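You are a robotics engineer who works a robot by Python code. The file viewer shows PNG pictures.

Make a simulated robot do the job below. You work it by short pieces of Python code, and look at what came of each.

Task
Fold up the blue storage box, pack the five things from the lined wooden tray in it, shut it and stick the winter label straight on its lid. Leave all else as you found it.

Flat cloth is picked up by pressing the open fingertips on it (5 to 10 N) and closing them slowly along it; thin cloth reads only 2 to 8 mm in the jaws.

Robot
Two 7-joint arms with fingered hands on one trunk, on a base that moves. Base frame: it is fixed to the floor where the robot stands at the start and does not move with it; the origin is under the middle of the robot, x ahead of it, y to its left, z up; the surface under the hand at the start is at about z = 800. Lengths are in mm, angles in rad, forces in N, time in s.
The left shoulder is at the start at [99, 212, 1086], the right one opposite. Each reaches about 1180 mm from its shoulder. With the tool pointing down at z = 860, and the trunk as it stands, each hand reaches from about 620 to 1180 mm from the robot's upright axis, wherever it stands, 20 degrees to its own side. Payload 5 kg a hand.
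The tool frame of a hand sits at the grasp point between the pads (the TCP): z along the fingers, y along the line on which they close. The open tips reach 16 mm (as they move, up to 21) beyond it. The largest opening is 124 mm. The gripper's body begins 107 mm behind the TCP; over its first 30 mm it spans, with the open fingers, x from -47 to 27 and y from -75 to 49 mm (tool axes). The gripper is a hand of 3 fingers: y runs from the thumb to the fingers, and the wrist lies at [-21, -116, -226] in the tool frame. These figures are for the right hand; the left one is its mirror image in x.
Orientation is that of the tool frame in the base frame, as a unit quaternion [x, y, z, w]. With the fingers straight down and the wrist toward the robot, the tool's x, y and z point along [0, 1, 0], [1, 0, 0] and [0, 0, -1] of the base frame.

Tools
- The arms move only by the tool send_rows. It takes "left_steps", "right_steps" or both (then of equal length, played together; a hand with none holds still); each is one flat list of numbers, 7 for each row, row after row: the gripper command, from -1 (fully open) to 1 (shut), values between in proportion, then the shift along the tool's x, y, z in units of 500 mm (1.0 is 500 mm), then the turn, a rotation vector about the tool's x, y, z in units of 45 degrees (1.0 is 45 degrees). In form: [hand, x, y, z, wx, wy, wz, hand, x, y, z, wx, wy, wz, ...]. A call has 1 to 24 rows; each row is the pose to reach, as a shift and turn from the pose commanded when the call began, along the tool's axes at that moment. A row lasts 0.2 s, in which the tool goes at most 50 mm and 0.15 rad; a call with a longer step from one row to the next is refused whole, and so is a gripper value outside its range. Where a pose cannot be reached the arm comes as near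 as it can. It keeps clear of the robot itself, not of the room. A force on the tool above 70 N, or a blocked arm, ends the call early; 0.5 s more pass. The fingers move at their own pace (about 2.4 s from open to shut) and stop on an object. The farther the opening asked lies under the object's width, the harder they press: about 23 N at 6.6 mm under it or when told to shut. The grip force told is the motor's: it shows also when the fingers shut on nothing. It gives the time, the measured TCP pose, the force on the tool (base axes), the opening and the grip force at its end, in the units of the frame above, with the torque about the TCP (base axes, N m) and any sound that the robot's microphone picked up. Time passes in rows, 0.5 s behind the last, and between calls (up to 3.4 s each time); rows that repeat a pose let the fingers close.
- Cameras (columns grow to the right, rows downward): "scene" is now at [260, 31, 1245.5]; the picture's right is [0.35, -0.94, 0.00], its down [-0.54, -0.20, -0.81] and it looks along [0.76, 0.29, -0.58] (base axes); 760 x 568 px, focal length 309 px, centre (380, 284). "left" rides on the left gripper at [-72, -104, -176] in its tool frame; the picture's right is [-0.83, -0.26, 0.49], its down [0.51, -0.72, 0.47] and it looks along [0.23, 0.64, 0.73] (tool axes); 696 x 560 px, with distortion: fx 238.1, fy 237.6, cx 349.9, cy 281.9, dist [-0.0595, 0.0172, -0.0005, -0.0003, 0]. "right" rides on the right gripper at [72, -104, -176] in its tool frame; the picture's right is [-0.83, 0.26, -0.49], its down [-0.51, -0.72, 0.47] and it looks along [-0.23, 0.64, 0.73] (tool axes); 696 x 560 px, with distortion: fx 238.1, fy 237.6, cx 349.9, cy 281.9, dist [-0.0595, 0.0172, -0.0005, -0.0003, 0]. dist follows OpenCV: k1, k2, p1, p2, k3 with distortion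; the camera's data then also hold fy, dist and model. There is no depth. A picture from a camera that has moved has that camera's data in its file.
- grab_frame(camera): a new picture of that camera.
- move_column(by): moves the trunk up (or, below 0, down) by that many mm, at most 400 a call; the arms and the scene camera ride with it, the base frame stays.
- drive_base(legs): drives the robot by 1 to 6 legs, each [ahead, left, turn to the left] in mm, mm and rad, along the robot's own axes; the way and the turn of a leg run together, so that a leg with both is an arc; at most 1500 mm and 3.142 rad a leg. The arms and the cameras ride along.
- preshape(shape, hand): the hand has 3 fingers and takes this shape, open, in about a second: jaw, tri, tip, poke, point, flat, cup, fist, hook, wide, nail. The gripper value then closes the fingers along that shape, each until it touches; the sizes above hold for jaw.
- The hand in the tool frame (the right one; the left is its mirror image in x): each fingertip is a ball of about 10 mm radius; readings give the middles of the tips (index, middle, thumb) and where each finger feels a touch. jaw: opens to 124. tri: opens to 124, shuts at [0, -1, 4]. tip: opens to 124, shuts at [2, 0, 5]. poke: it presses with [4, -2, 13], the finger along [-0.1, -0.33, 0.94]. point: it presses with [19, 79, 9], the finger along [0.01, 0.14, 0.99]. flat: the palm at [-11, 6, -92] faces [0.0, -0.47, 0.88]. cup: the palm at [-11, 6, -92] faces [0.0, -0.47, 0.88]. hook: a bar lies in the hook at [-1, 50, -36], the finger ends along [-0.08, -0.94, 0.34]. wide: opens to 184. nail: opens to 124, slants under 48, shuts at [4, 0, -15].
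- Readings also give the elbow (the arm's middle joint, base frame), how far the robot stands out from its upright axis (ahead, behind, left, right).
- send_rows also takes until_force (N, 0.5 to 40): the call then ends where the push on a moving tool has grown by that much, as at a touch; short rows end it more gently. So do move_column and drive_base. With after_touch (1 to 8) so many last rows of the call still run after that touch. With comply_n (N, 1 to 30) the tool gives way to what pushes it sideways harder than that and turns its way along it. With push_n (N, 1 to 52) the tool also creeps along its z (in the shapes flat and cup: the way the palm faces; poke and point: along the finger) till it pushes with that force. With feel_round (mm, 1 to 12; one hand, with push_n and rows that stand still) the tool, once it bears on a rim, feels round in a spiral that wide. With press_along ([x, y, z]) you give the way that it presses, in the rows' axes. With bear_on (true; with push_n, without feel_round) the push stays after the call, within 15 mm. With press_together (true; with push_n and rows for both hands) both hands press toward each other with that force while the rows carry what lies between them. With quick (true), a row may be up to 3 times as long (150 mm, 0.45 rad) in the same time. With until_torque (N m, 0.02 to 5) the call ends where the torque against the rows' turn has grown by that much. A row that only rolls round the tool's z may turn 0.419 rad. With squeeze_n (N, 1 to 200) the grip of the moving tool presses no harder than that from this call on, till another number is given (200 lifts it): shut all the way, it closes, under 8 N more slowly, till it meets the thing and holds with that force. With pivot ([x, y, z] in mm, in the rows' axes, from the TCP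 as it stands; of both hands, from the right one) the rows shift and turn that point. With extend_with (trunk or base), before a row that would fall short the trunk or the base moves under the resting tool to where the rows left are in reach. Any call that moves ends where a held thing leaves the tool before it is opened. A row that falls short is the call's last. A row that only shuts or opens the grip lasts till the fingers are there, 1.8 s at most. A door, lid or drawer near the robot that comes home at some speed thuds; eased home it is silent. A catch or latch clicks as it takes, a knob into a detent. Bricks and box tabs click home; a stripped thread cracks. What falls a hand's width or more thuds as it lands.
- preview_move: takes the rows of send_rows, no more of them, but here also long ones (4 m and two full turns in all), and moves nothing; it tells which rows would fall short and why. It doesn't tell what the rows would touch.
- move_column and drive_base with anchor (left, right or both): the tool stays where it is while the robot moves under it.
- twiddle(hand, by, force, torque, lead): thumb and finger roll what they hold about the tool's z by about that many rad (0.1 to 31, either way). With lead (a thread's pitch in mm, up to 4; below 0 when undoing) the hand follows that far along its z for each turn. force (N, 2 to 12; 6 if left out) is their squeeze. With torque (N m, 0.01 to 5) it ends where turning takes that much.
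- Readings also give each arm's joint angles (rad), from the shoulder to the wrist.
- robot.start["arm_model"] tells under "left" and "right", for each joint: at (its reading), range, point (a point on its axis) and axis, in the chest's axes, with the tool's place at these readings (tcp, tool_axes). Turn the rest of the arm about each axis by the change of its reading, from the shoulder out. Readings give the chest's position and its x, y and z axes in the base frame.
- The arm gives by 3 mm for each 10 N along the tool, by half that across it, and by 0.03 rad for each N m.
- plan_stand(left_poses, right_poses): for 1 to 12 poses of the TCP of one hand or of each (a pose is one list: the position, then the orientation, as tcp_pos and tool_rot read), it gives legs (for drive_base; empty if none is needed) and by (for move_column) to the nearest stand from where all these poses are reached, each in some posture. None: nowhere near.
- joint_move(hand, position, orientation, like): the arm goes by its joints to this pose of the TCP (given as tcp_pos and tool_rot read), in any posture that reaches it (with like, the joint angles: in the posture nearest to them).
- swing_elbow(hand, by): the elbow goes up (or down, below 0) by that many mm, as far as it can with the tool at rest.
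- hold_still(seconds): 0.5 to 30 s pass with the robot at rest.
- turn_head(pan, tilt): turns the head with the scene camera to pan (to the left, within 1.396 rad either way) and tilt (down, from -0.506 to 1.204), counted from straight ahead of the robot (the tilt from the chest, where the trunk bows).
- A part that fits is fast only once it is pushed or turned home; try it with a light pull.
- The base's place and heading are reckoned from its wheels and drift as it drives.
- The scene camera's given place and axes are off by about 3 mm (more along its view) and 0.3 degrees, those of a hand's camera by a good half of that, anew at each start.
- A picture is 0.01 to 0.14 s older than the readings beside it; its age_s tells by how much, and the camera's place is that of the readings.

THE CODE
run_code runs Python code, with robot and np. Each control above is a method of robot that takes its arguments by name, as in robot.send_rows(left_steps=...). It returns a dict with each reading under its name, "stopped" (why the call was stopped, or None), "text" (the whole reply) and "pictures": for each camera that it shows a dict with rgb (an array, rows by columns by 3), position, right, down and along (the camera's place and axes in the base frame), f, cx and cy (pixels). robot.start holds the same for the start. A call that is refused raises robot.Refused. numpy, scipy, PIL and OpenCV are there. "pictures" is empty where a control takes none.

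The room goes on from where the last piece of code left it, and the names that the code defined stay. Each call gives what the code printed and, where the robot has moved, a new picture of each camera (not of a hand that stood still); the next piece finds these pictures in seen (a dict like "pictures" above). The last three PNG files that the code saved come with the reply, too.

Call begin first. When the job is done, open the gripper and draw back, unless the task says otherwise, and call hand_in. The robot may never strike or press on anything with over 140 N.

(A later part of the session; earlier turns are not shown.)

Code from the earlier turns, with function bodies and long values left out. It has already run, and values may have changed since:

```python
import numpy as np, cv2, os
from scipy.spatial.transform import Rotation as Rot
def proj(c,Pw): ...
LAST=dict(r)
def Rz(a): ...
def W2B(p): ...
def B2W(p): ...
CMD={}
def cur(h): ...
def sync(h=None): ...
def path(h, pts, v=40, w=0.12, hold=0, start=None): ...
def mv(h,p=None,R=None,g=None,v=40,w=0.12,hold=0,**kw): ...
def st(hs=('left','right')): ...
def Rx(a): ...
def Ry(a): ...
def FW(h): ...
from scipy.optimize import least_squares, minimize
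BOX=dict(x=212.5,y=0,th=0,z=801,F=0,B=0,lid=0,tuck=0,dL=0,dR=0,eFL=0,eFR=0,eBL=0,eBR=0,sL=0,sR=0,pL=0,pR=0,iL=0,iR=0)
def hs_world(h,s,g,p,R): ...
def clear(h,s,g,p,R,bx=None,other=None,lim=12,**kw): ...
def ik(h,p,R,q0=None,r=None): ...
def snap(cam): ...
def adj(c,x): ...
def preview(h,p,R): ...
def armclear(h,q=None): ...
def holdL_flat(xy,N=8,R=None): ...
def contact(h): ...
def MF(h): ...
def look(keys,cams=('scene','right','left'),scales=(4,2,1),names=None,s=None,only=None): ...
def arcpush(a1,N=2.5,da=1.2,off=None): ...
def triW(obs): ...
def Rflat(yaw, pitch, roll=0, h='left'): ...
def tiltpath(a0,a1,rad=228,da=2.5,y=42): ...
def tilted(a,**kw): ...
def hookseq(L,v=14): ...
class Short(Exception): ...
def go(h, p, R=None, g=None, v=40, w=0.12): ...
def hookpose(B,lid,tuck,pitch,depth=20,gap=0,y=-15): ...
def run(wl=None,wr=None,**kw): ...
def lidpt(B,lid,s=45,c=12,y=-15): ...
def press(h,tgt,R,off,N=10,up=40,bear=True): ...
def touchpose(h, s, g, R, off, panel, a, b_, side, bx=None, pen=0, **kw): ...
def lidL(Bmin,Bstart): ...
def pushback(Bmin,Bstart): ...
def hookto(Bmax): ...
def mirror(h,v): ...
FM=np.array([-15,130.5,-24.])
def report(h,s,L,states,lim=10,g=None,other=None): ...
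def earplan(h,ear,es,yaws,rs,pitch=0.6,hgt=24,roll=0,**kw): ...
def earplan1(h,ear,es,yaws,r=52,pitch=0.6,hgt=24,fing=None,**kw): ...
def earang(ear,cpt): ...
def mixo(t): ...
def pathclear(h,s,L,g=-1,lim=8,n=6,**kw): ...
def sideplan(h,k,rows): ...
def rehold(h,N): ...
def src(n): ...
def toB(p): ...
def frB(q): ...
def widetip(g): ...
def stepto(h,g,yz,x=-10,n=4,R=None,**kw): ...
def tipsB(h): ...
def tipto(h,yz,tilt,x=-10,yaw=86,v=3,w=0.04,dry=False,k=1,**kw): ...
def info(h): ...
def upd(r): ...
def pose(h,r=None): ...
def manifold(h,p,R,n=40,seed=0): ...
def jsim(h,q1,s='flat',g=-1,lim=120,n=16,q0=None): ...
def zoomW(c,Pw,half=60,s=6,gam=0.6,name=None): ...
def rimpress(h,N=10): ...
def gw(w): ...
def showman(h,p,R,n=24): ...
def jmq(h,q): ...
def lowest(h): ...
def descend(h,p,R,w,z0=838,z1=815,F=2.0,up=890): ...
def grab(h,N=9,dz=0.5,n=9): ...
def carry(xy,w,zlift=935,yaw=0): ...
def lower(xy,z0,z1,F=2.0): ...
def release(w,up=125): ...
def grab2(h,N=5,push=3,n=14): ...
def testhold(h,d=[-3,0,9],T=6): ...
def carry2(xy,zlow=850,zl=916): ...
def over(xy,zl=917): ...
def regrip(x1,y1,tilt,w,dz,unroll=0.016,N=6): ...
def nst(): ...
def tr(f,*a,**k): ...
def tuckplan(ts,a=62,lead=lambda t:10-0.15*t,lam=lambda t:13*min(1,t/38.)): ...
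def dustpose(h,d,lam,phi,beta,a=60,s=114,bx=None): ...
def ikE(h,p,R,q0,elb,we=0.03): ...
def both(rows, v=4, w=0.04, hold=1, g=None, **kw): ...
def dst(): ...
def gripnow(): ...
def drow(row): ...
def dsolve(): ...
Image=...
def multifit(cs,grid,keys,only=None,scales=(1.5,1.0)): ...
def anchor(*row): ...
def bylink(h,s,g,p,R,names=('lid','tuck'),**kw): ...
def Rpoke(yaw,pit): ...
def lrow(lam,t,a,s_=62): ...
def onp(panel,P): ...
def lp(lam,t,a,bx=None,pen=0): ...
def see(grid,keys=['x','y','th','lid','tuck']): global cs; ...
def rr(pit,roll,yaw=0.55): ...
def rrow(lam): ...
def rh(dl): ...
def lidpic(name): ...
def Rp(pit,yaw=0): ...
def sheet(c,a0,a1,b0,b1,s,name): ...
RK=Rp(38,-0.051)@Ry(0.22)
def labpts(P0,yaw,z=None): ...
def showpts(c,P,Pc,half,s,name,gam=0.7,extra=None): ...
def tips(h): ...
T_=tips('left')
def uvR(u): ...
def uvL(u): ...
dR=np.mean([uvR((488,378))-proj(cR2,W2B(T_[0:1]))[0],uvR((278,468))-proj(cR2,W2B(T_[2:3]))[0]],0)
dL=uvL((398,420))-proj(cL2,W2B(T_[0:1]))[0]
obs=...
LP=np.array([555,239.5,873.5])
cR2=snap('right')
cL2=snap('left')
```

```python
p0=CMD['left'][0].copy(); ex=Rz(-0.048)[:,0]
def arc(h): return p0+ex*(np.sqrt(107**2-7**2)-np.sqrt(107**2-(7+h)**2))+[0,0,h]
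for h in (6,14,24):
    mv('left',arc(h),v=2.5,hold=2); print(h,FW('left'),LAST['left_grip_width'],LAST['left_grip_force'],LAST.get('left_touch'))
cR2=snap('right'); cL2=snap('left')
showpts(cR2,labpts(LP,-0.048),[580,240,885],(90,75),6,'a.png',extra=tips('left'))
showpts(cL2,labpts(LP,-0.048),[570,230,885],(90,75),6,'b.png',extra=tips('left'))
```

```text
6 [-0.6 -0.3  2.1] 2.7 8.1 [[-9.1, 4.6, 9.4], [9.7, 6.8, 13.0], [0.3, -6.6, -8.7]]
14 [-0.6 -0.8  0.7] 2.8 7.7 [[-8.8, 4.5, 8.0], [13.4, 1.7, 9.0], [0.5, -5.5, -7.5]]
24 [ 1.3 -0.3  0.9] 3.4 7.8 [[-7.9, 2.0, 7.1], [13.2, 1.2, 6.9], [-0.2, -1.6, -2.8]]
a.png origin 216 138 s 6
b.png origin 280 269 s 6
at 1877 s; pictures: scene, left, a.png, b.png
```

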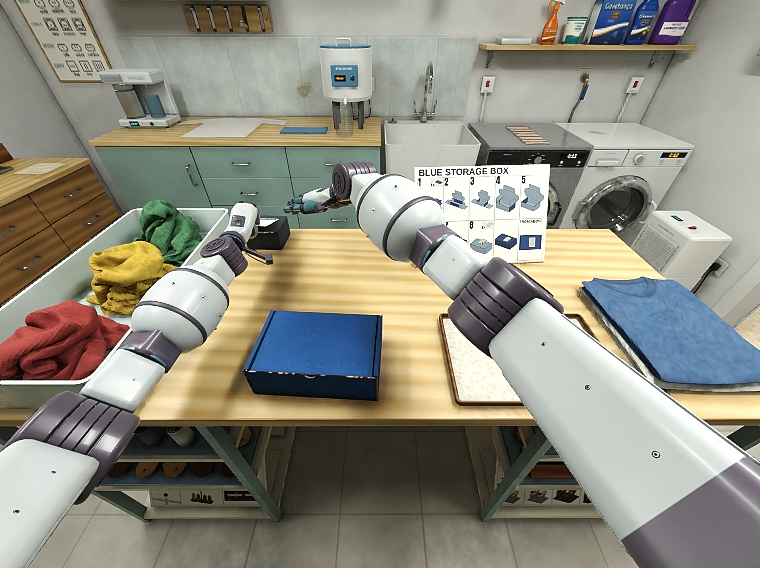

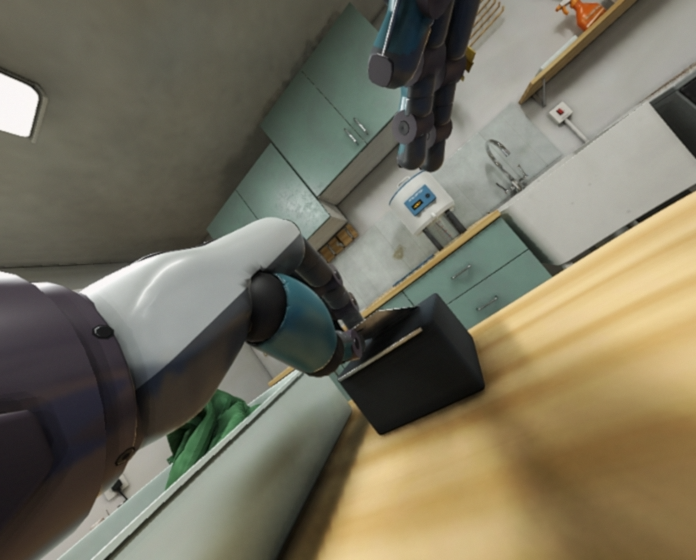

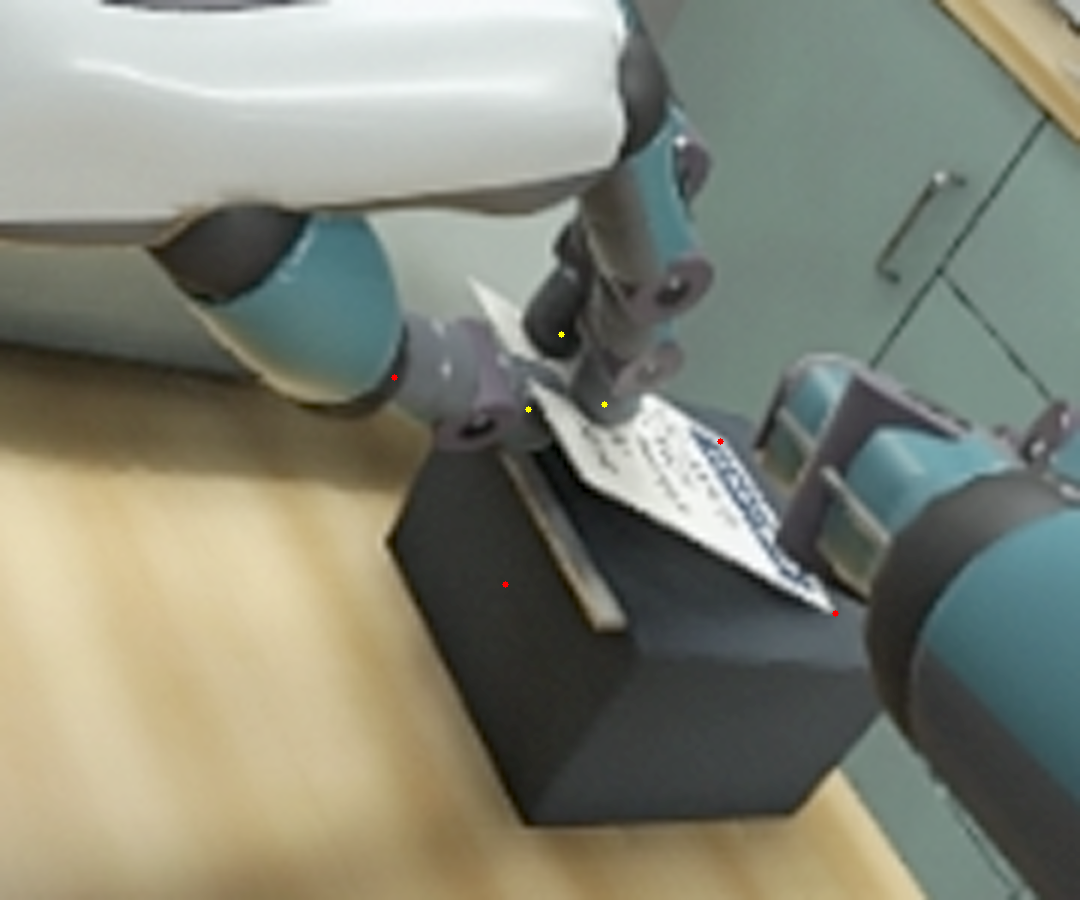

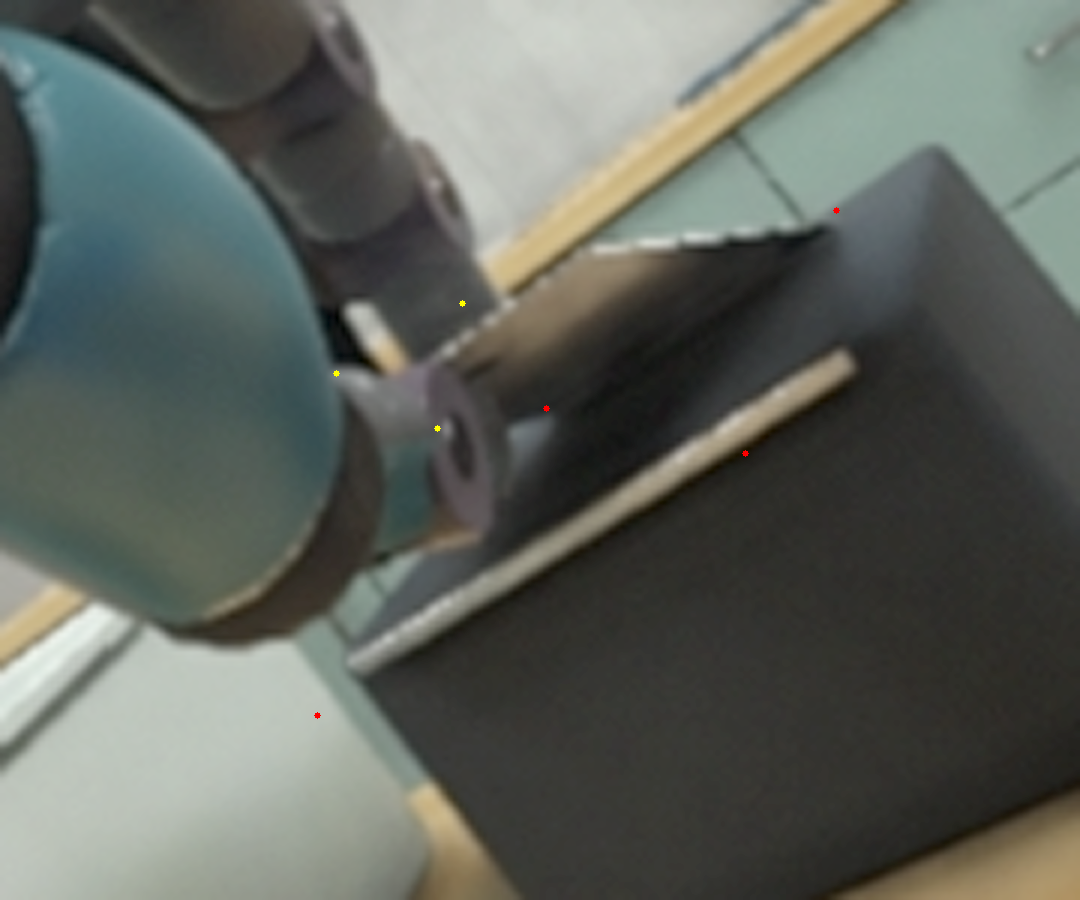

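```python
def labT(x):
    R=Rot.from_rotvec(x[3:6]).as_matrix(); return np.array([x[:3]+R@[a,b,0] for a,b in ((0,40),(120,40),(120,-40),(0,-40))]),R
def fitlab(obs,x0):
    f=lambda x:np.concatenate([proj(c,W2B(labT(x)[0][i:i+1]))[0]+d-u for c,i,u,d in obs])
    s=least_squares(f,x0); P,R=labT(s.x); p,Rt=cur('left')
    print('edge mid',np.round(s.x[:3],1),'ypr',np.round(Rot.from_matrix(R).as_euler('ZYX',degrees=True),1),'res',np.round(s.fun,1)); print('in tool',np.round((s.x[:3]-p)@Rt,1),'TCP in label',np.round((p+Rt@[0,0,4.5]-s.x[:3])@R,1),'tips',np.round((tips('left')-s.x[:3])@R,1).tolist())
    return s.x
oR=np.array([216,138]); oL_=np.array([280,269])
obs=[(cR2,3,oR+np.array((590,487))/6,dR),(cR2,0,oR+np.array((468,275))/6,dR),(cR2,2,oR+np.array((836,612))/6,dR),(cL2,3,oL_+np.array((588,250))/6,dL),(cL2,2,oL_+np.array((838,225))/6,dL)]
xl=fitlab(obs,np.array([565,240,910,0,0.3,-0.05]))
```

```text
edge mid [565.3 240.9 905. ] ypr [-3.3 16.7 -0.3] res [-0.3 -1.8 -0.  -0.   0.1 -0.5  1.   0.   0.4  0.1]
in tool [ 2.5 -5.1 -6. ] TCP in label [11.9 -0.   0.8] tips [[16.1, -8.6, 8.3], [11.3, 14.7, 10.3], [6.8, 0.5, -6.8]]
at 1877 s; pictures: none, as the robot has not moved
```

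```python
for h in (36,48,58):
    mv('left',arc(h),v=3,hold=2); print(h,FW('left'),LAST['left_grip_width'],LAST['left_grip_force'],LAST.get('left_touch'))
mv('left',arc(58)+[-2,0,12],v=3,hold=2); print(FW('left'),LAST['left_grip_width'],LAST['left_grip_force'],LAST.get('left_touch'))
cR2=snap('right'); cL2=snap('left')
showpts(cR2,labpts(LP,-0.048),[600,240,915],(90,75),6,'a.png',extra=tips('left'))
showpts(cL2,labpts(LP,-0.048),[610,230,915],(90,75),6,'b.png',extra=tips('left'))
```

```text
36 [0.2 0.2 0.1] 3.4 7.8 [[-8.2, 1.0, 6.1], [14.8, -0.6, 6.3], [0.1, -1.1, 0.8]]
48 [ 0.3 -1.2 -0.3] 1.4 7.6 [[-8.4, 1.2, 4.4], [14.8, -1.4, 5.5], [0.6, 0.3, 2.6]]
58 [-0.2  0.5 -0.2] 1.4 8.1 [[-8.5, 0.7, 4.2], [15.3, -1.6, 4.6], [-0.1, -0.3, 2.9]]
[ 0.2 -1.2  0.5] 1.4 8.1 [[-8.0, 0.6, 4.0], [14.9, -1.2, 4.3], [0.4, 0.5, 2.5]]
a.png origin 234 125 s 6
b.png origin 296 274 s 6
at 1883 s; pictures: scene, left, a.png, b.png
```

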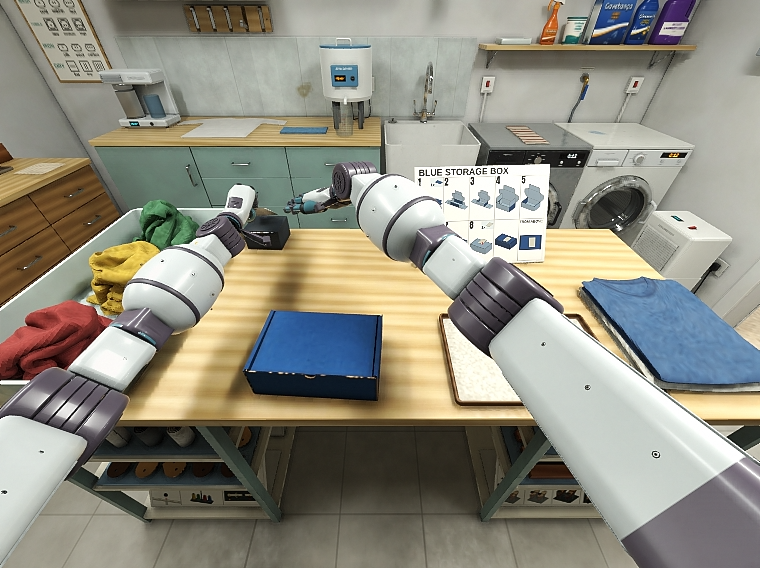

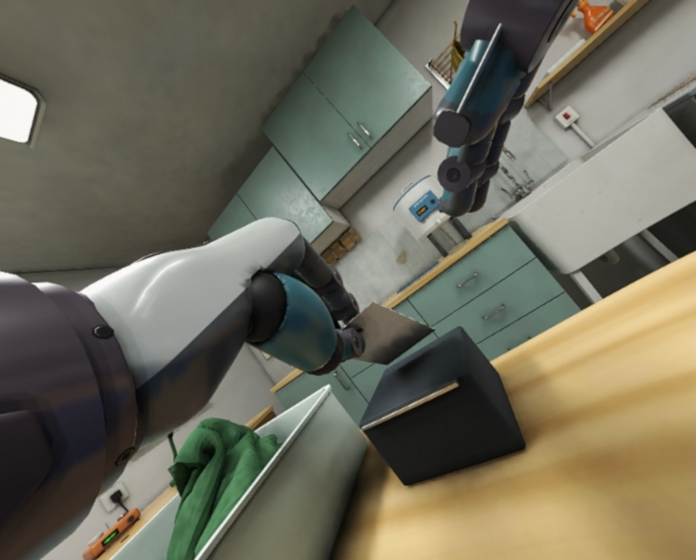

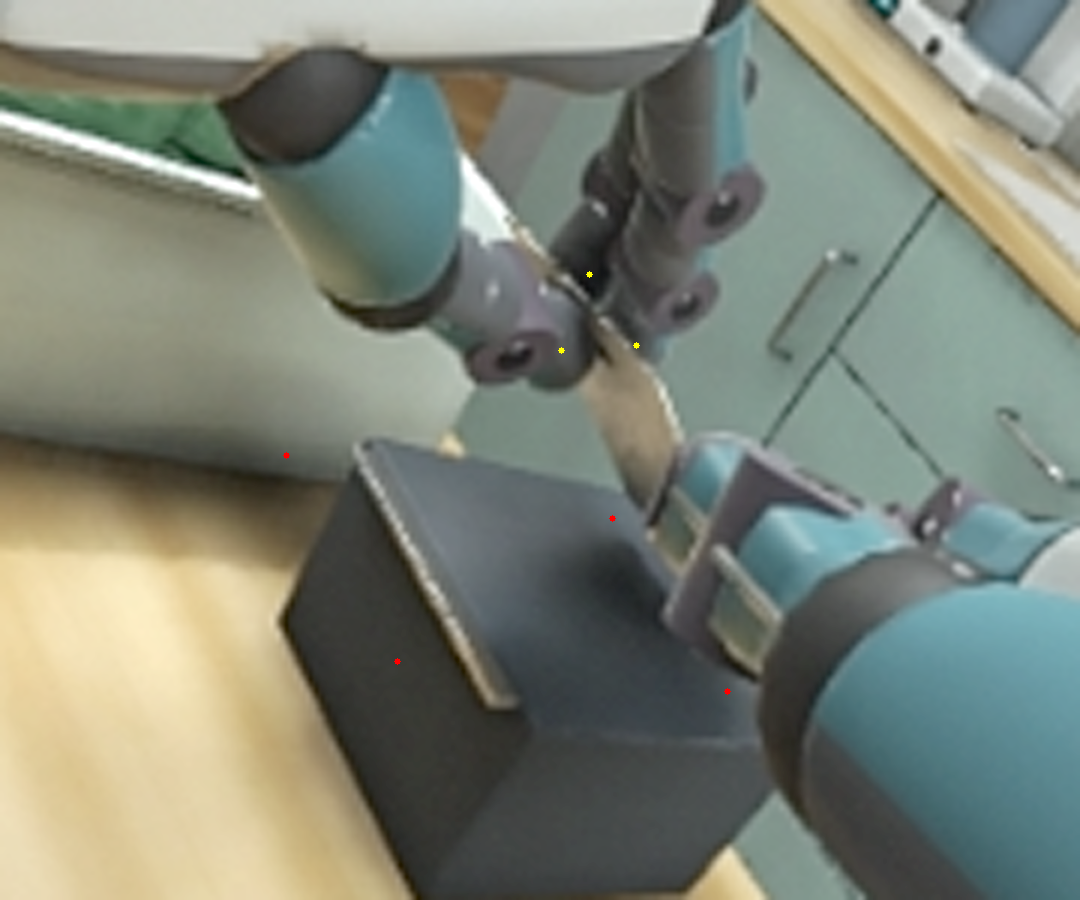

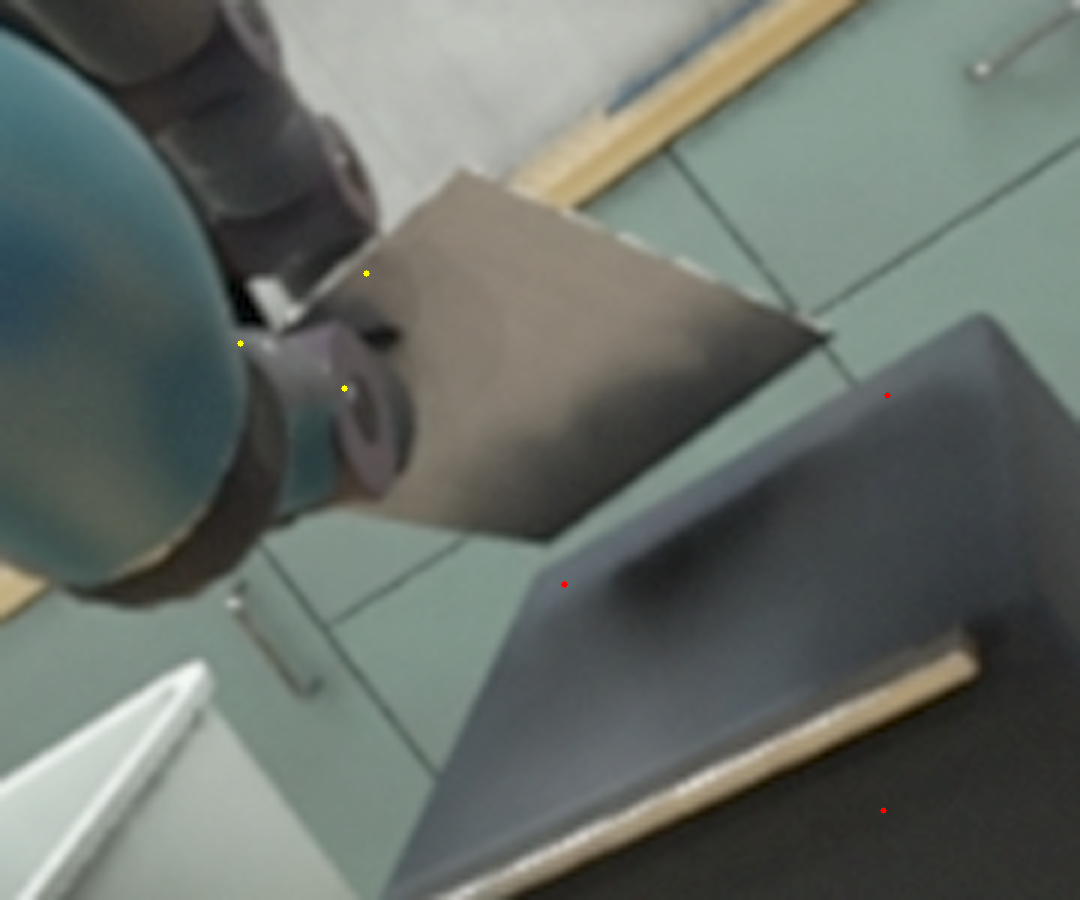

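```python
mv('right',[400,-130,980],Rp(78,0.5),v=25)
mv('left',CMD['left'][0]+[-10,0,35],v=8)
for p in ([500,205,1005],[400,140,1020],[330,80,1030]):
    mv('left',p,v=15); print(armclear('left'),FW('left'),LAST['left_grip_width'],LAST.get('left_touch'))
go('right',[280,-260,1010],Rp(70,0.6),v=25)
r=upd(robot.move_column(by=130,anchor='both')); print(r['stopped']); sync(); st()
print(B2W(np.array(LAST['chest position'])),np.round(LAST['left_joint angles'],2),np.round(LAST['right_joint angles'],2))
```

```text
{'basket': 64} [-0.1  0.1  0.4] 1.4 [[-9.2, 0.9, 3.9], [15.9, -0.9, 3.5], [-0.5, 0.5, 3.2]]
{'basket': 90} [0.5 0.3 0. ] 1.4 [[-8.2, 1.4, 4.2], [15.0, -2.0, 4.5], [0.7, -0.1, 3.5]]
{} [ 0.4 -0.4 -0.8] 1.4 [[-8.1, 0.8, 4.2], [14.6, -0.5, 3.2], [-0.2, -0.2, 3.2]]
None
left: p=[ 330.7   82.4 1025.2] err=0.0/0.000 z=[0.78, 0.18, -0.6] y=[0.62, -0.03, 0.79] F=[0.5 0.5 0.3] w=1.3 gf=8.1 jaw elb=[-270.7  333.4 1060. ]
right: p=[ 278.9 -261.  1006.8] err=0.0/0.000 z=[0.28, 0.19, -0.94] y=[0.78, 0.53, 0.34] F=[-0.3 -0.3 -0.5] w=0.0 gf=0.1 flat elb=[-208.1 -656.2 1135.8]
['left_touch: [[-7.8, 0.6, 4.0], [14.8, -1.0, 2.9], [-0.4, -0.1, 3.3]]']
[-528.8 -154.4 1374.6] [ 0.7  0.7 -0.8  1.7 -0.6 -0.8  1.3] [ 1.   0.7 -0.9  1.6  0.9 -0.7  0.2]
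at 1897 s; pictures: scene, right, left
```

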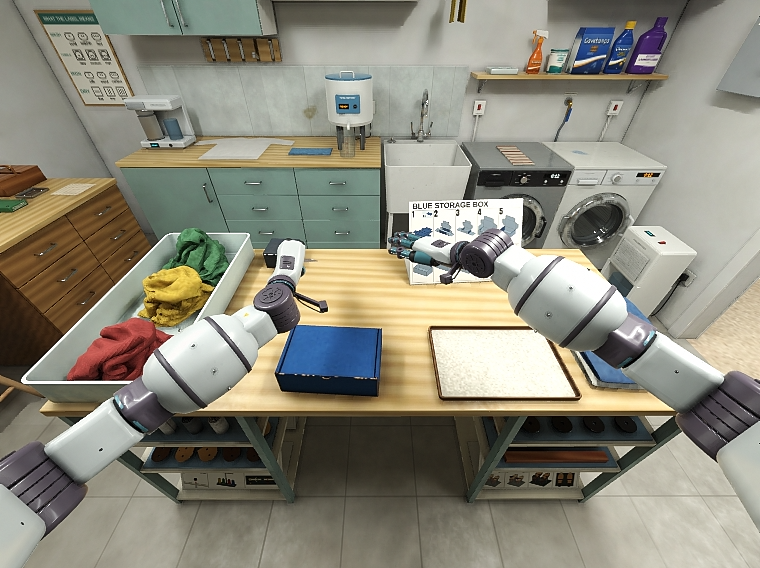

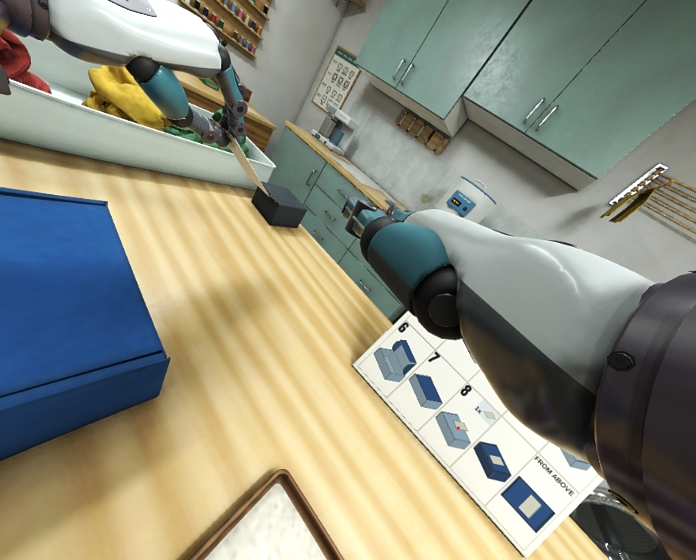

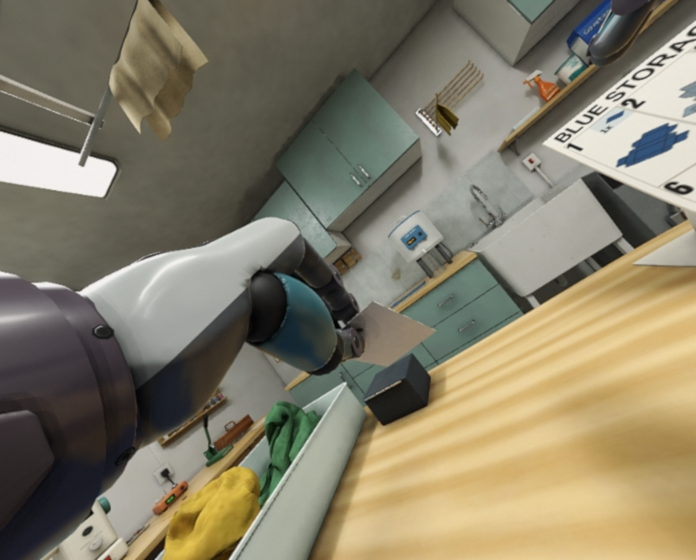

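```python
cs=look(['x','y','th'],cams=('scene','right'),scales=(3,2,1))
RK=CMD['left'][1]
pH=frB([60-84,-20,86+66+28]); print(pH)
q=None
for p in ([240,20,1020],[150,-30,1000],pH,pH+[-15,0,-60]):
    q,e,el,wr=ik('left',np.array(p,float),RK,q); print(np.round(p),round(e,1),np.round(q,2).tolist(),np.round(el),armclear('left',q),clear('left','jaw',1,np.array(p,float),RK,lim=30))
oth=hs_world('left','jaw',1,pH,RK)
for p,R in (([220,-230,960],Rp(80,1.3)),([240,-220,940],Rp(82,1.5))):
    p=np.array(p,float); q,e,el,wr=ik('right',p,R); print(p,round(e,1),np.round(q,2).tolist(),np.round(el),clear('right','flat',-1,p,R,other=oth,lim=70),p+R@[72,-104,-176],p+R@FM)
```

```text
{'x': 112.0, 'y': -31.3, 'th': -0.0646} cost 0.23
[ 86.7 -49.7 981. ]
[ 240   20 1020] 0.0 [0.63, 0.67, -0.85, 1.92, -0.68, -1.03, 1.27] [-306.  331. 1033.] {} {}
[ 150  -30 1000] 0.0 [0.51, 0.64, -0.9, 2.07, -0.81, -1.16, 1.25] [-346.  319. 1003.] {} {}
[ 87. -50. 981.] 0.0 [0.42, 0.64, -0.95, 2.15, -0.92, -1.23, 1.26] [-382.  317.  988.] {} {}
[ 72. -50. 921.] 0.0 [0.36, 0.63, -0.99, 2.06, -1.03, -1.2, 1.38] [-404.  315.  980.] {} {'F': (18.9, 'th2'), 'lid': (17.6, 'th3'), 'tuck': (24.0, 'th2')}
[ 220. -230.  960.] 0.0 [1.01, 0.57, -0.86, 1.44, 1.51, -1.11, -0.8] [-181. -605. 1116.] {} [ 115.1 -338.9 1115.3] [ 267.7 -114.2 1006.3]
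[ 240. -220.  940.] 0.0 [1.06, 0.45, -0.83, 1.23, 1.55, -1.28, -1.07] [-150. -553. 1116.] {} [ 159.2 -342.1 1099.8] [263.9 -95.5 981.9]
at 1897 s; pictures: a.png, b.png
```

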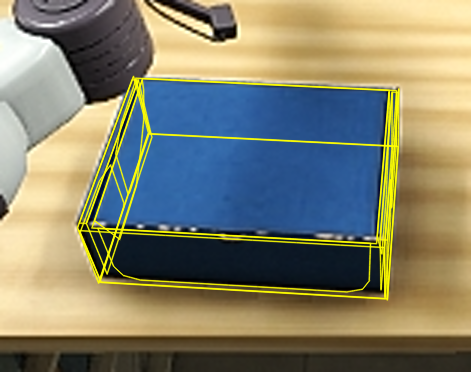

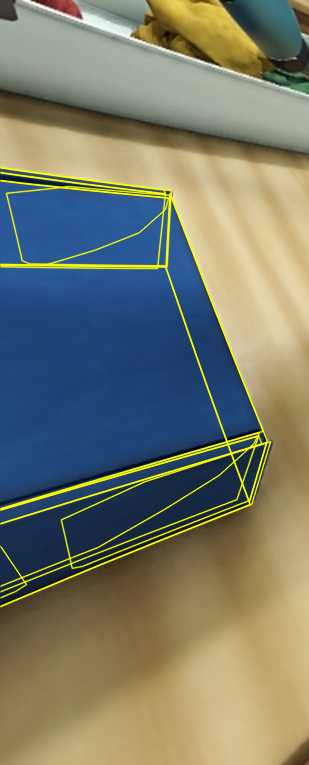

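```python
run(wl=path('left',[([240,20,1020],RK),([150,-30,1005],RK),(pH+[2,0,0],RK)],v=14,hold=2))
Rv=Rp(80,1.35)
go('right',[235,-215,950],Rv,v=20,w=0.08); st()
cs={k:snap(k) for k in ('scene','right','left')}
Pm=frB([20,-20,110])
showpts(cs['right'],tips('left'),Pm,(130,110),4.5,'a.png')
showpts(cs['left'],tips('left'),Pm,(130,100),4.5,'b.png')
showpts(cs['scene'],tips('left'),Pm,(70,55),8,'c.png')
```

```text
left: p=[ 90.3 -50.7 984. ] err=3.5/0.006 z=[0.78, 0.18, -0.6] y=[0.62, -0.03, 0.79] F=[ 0.3 -1.   0.8] w=1.8 gf=8.2 jaw elb=[-384.1  315.6  988.6]
right: p=[ 232.4 -212.8  949.9] err=3.4/0.005 z=[0.03, 0.17, -0.99] y=[0.22, 0.96, 0.17] F=[ 0.   0.1 -0.6] w=0.0 gf=0.1 flat elb=[-154.3 -603.6 1149.4]
['left_touch: [[-8.3, 1.2, 4.5], [15.0, -1.0, 3.6], [0.7, 0.5, 2.5]]']
a.png origin 137 105 s 4.5
b.png origin 276 274 s 4.5
c.png origin 269 283 s 8
at 1905 s; pictures: scene, right, left, a.png, b.png, c.png
```

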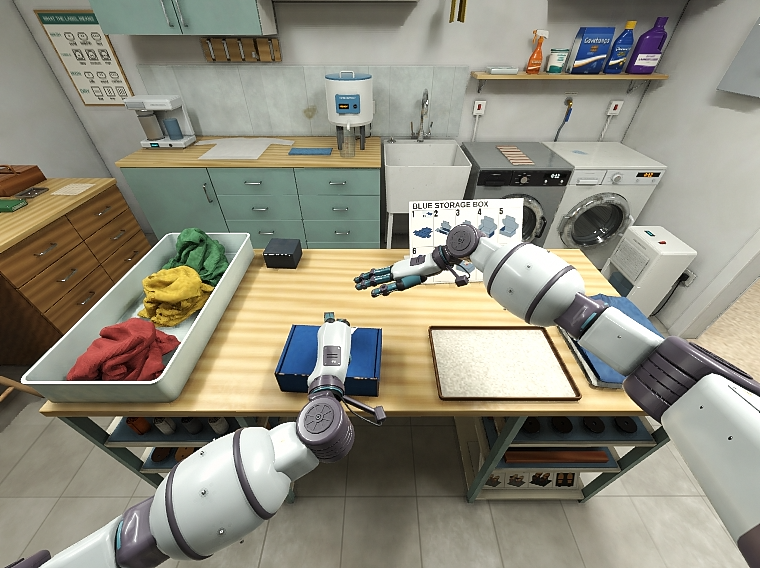

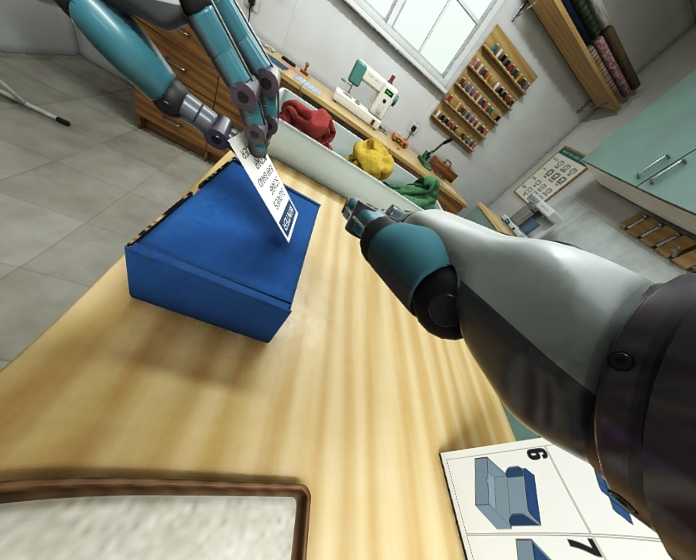

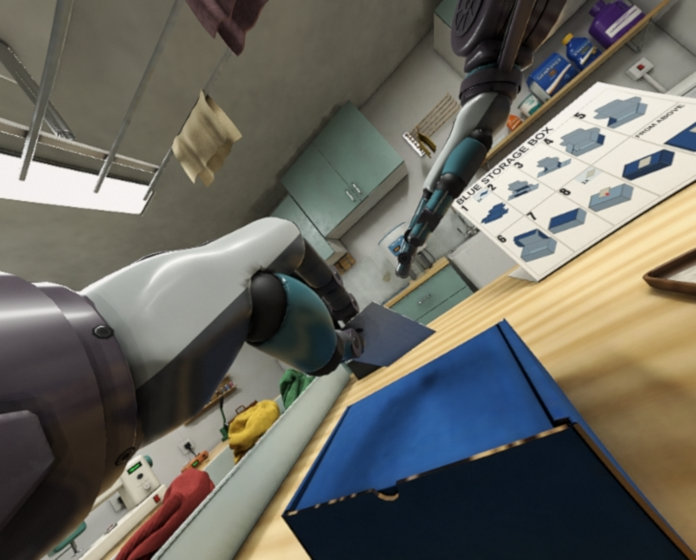

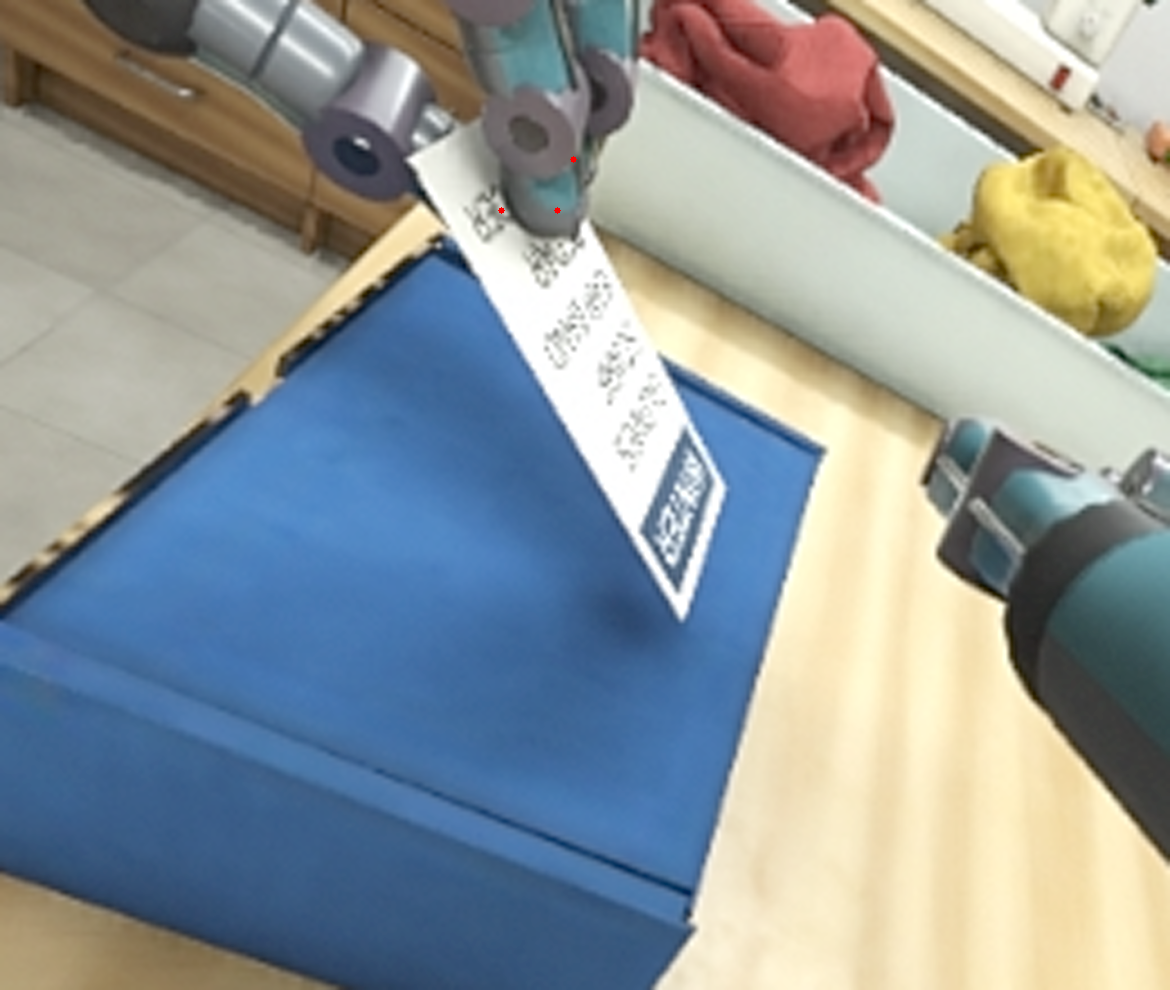

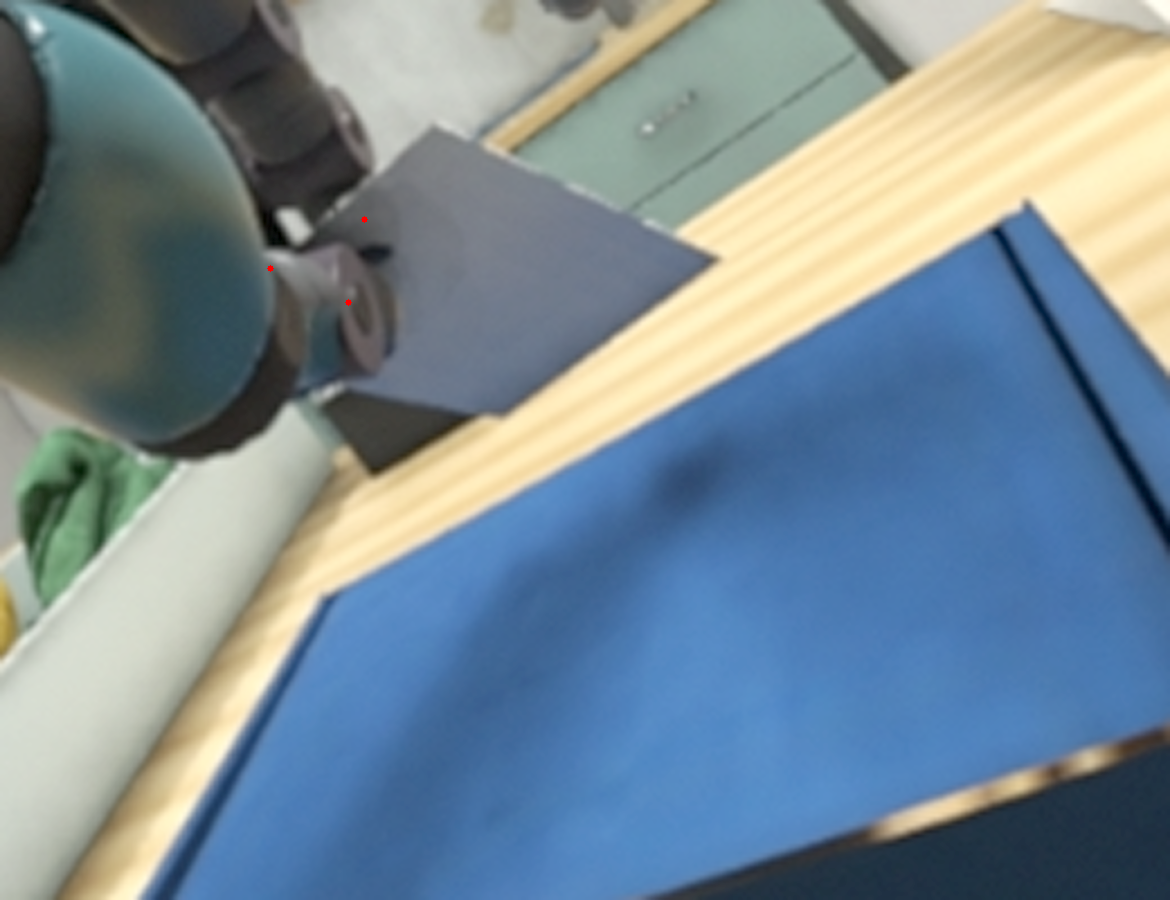

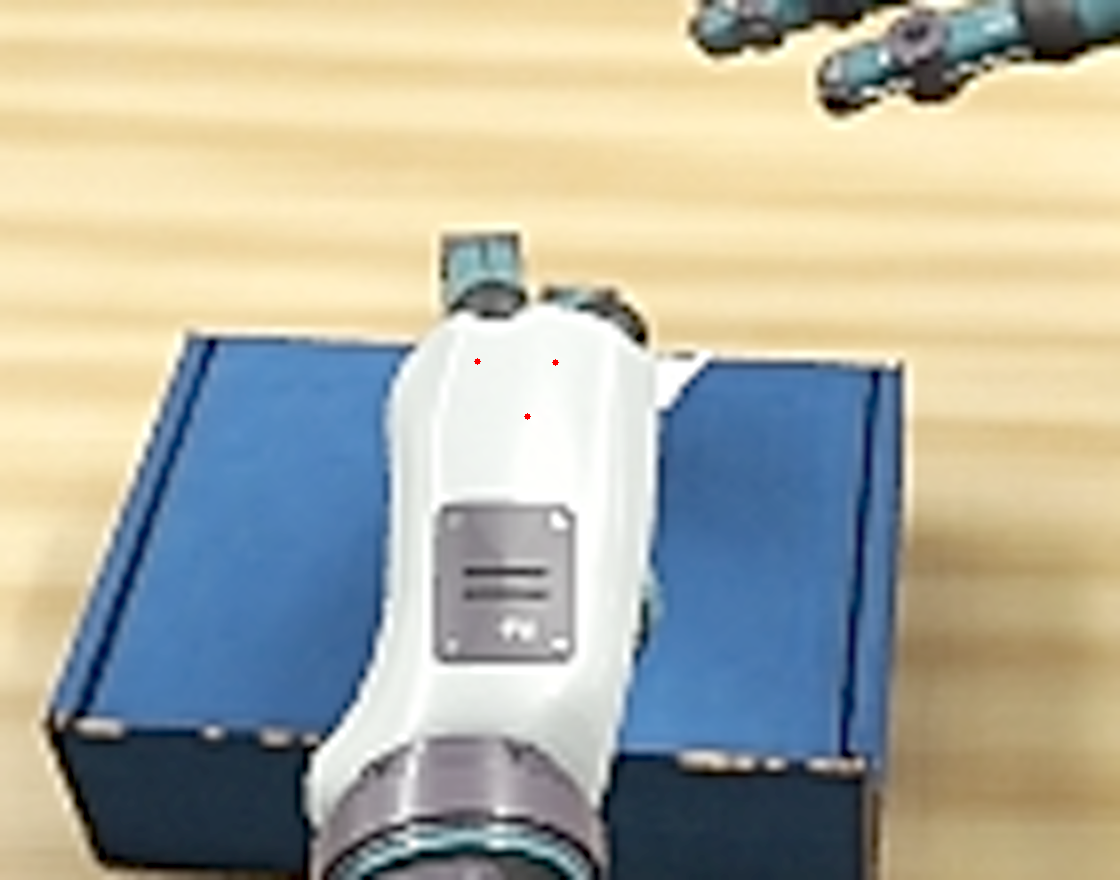

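```python
CB={'BL':(84.5,129.5,87),'BR':(84.5,-129.5,87),'FL':(-84.5,129.5,87),'FR':(-84.5,-129.5,87)}
def tiles(cs,pts,half=14,s=9,gam=0.55,name='a.png'):
    rows=[];org={}
    for k,c in cs.items():
        row=[]
        for n,P in pts.items():
            u=proj(c,W2B(np.atleast_2d(P)))[0]; x0,y0=int(u[0]-half),int(u[1]-half); org[k,n]=(x0,y0)
            pad=cv2.copyMakeBorder(c['rgb'],200,200,200,200,cv2.BORDER_CONSTANT)
            t=cv2.resize(pad[y0+200:y0+200+2*half,x0+200:x0+200+2*half],None,fx=s,fy=s,interpolation=cv2.INTER_CUBIC); t=(255*(t/255.)**gam).astype(np.uint8)
            cv2.circle(t,tuple(((u-[x0,y0])*s).astype(int)),2,(255,0,0),-1); cv2.putText(t,k[0]+n,(3,14),0,0.5,(255,0,0),1); t[:,-1]=0; t[-1]=0; row.append(t)
        rows.append(np.concatenate(row,1))
    Image.fromarray(np.concatenate(rows,0)).save(name); return org
org=tiles(cs,{k:frB(v) for k,v in CB.items()},half=15,s=10)
```

```text
at 1905 s; pictures: a.png
```

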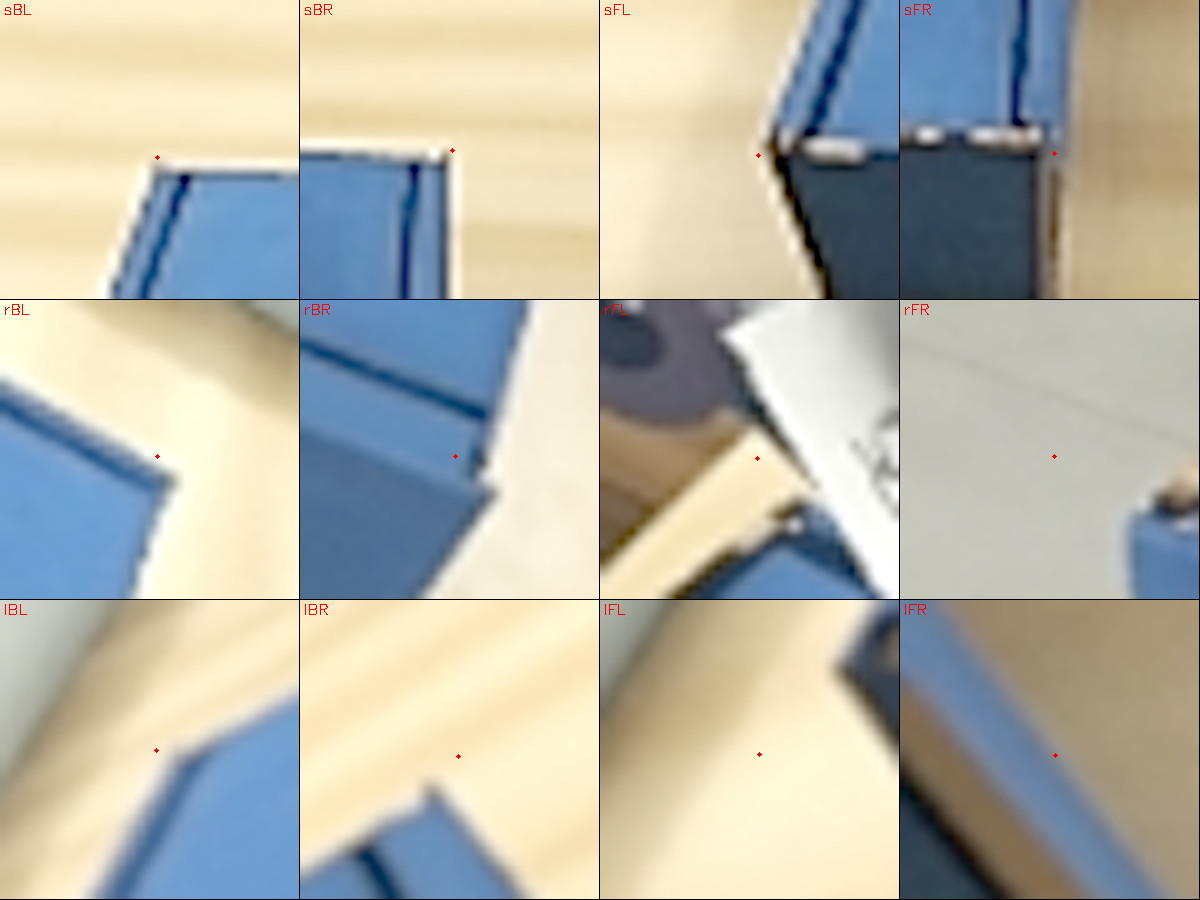

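```python
TP={('scene','BL'):(155,163),('scene','BR'):(147,157),('scene','FL'):(168,143),('scene','FR'):(166,138),('right','BL'):(177,178),('right','BR'):(196,192),('right','FL'):(205,200),('right','FR'):(230,217),('left','BL'):(180,157),('left','BR'):(132,185),('left','FL'):(237,68)}
OB=[(k,n,np.array(org[k,n])+np.array(v)/10) for (k,n),v in TP.items()]
OL=[('right',3,np.array([137,105])+np.array([408,160])/4.5),('right',2,np.array([137,105])+np.array([683,621])/4.5),('right',1,np.array([137,105])+np.array([728,488])/4.5),
    ('left',3,np.array([276,274])+np.array([437,123])/4.5),('left',2,np.array([276,274])+np.array([721,258])/4.5),('left',1,np.array([276,274])+np.array([500,416])/4.5),
    ('scene',2,np.array([269,283])+np.array([716,353])/8)]
def pert(c,d):
    c=dict(c); A=np.stack([c['right'],c['down'],c['along']],1); c['position']=np.array(c['position'])+A@d[3:]; A=A@Rot.from_rotvec(d[:3]).as_matrix(); c['right'],c['down'],c['along']=A.T; return c
def bundle(cs,OB,OL,xl0):
    ks=list(cs); sg={'BL':(1,1),'BR':(1,-1),'FL':(-1,1),'FR':(-1,-1)}
    def f(x):
        C={k:pert(cs[k],x[12+6*i:18+6*i]) for i,k in enumerate(ks)}; o=[]; P,_=labT(x[6:12])
        for k,n,u in OB:
            X=np.array([x[0],x[1],x[5]])+Rz(x[2])@[sg[n][0]*x[3],sg[n][1]*x[4],0]; o+=list((proj(C[k],W2B(X[None]))[0]-u)/0.7)
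        for k,i,u in OL: o+=list((proj(C[k],W2B(P[i:i+1]))[0]-u)/0.5)
        for i in range(len(ks)): o+=list(x[12+6*i:15+6*i]/0.005)+list(x[15+6*i:18+6*i]/2.5)
        return np.r_[o,(x[3]-84)/2,(x[4]-129.5)/2,(x[5]-887)/2]
    s=least_squares(f,np.r_[BOX['x'],BOX['y'],BOX['th'],84,129,887,xl0,np.zeros(6*len(ks))],x_scale='jac'); x=s.x
    print('box',np.round(x[:6],3).tolist(),'rms',round(float(np.sqrt(np.mean(s.fun**2))),2)); BOX.update(x=x[0],y=x[1],th=x[2])
    P,R=labT(x[6:12]); print('label corners in box frame',np.round([toB(p) for p in P],1).tolist(),'ypr',np.round(Rot.from_matrix(Rz(-x[2])@R).as_euler('ZYX',degrees=True),1))
    p,Rt=cur('left'); print('TCP in label',np.round((p+Rt@[0,0,4.5]-x[6:9])@R,1),'tips',np.round((tips('left')-x[6:9])@R,1).tolist())
    return x
X1=bundle(cs,OB,OL,np.r_[pH+[-10,0,8],0,0.66,-0.05])
```

```text
box [123.697, -26.768, -0.063, 84.807, 132.448, 883.447] rms 0.9
label corners in box frame [[-42.9, 14.0, 190.9], [50.4, 12.5, 115.4], [52.7, -67.3, 119.7], [-40.6, -65.9, 195.2]] ypr [-0.9 39.  -4. ]
TCP in label [18.4  1.3 -1.4] tips [[20.0, -7.0, 6.3], [14.0, 15.5, 7.8], [16.2, 1.1, -9.6]]
at 1905 s; pictures: none, as the robot has not moved
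```

```python
def hand_for(X,far,tilt,yaw=0,roll=0):
    # hand pose that puts the label's far edge middle at box point 'far' with this tilt, given bundle X measured at the present hand pose
    P,R=labT(X[6:12]); F=(P[1]+P[2])/2; p,Rt=cur('left')
    Rd=Rz(BOX['th']+yaw)@Ry(np.radians(tilt))@Rx(roll); Q=Rd@R.T
    return frB(far)+Q@(p-F),Q@Rt
ZL=X1[5]-801-1
p,R=hand_for(X1,[60,-20,ZL+10],34); print(p,R[:,2],R[:,1],ik('left',p,R)[:2],clear('left','jaw',1,p,R,lim=40))
go('left',p,R,v=6,w=0.03); print(cur('left')[0]-p,Rot.from_matrix(R.T@cur('left')[1]).as_rotvec(),LAST.get('left_touch'))
cs={k:snap(k) for k in ('scene','right','left')}
Rd=Rz(BOX['th'])@Ry(np.radians(34)); xl=np.r_[frB([60,-20,ZL+10])-Rd@[120,0,0],Rot.from_matrix(Rd).as_rotvec()]
CB={'BL':(84.8,132,ZL+1),'BR':(84.8,-132,ZL+1),'FL':(-84.8,132,ZL+1),'FR':(-84.8,-132,ZL+1)}
org=tiles(cs,{k:frB(v) for k,v in CB.items()},half=15,s=10)
P,_=labT(xl); org2=tiles(cs,{i:P[i] for i in range(4)} and {str(i):P[i] for i in range(4)},half=15,s=10,gam=0.8,name='b.png')
```

```text
[ 93.8 -44.7 950.4] [ 0.8  0.2 -0.5] [ 0.5 -0.1  0.8] (array([ 0.4,  0.6, -1. ,  2. , -1.1, -1.2,  1.4]), 0.0027074946693502427) {}
[0.6 0.1 0.9] [-0.  0.  0.] [[-7.4, 1.3, 3.7], [15.0, -0.7, 3.1], [0.0, -0.5, 3.2]]
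at 1908 s; pictures: scene, left, a.png, b.png
```

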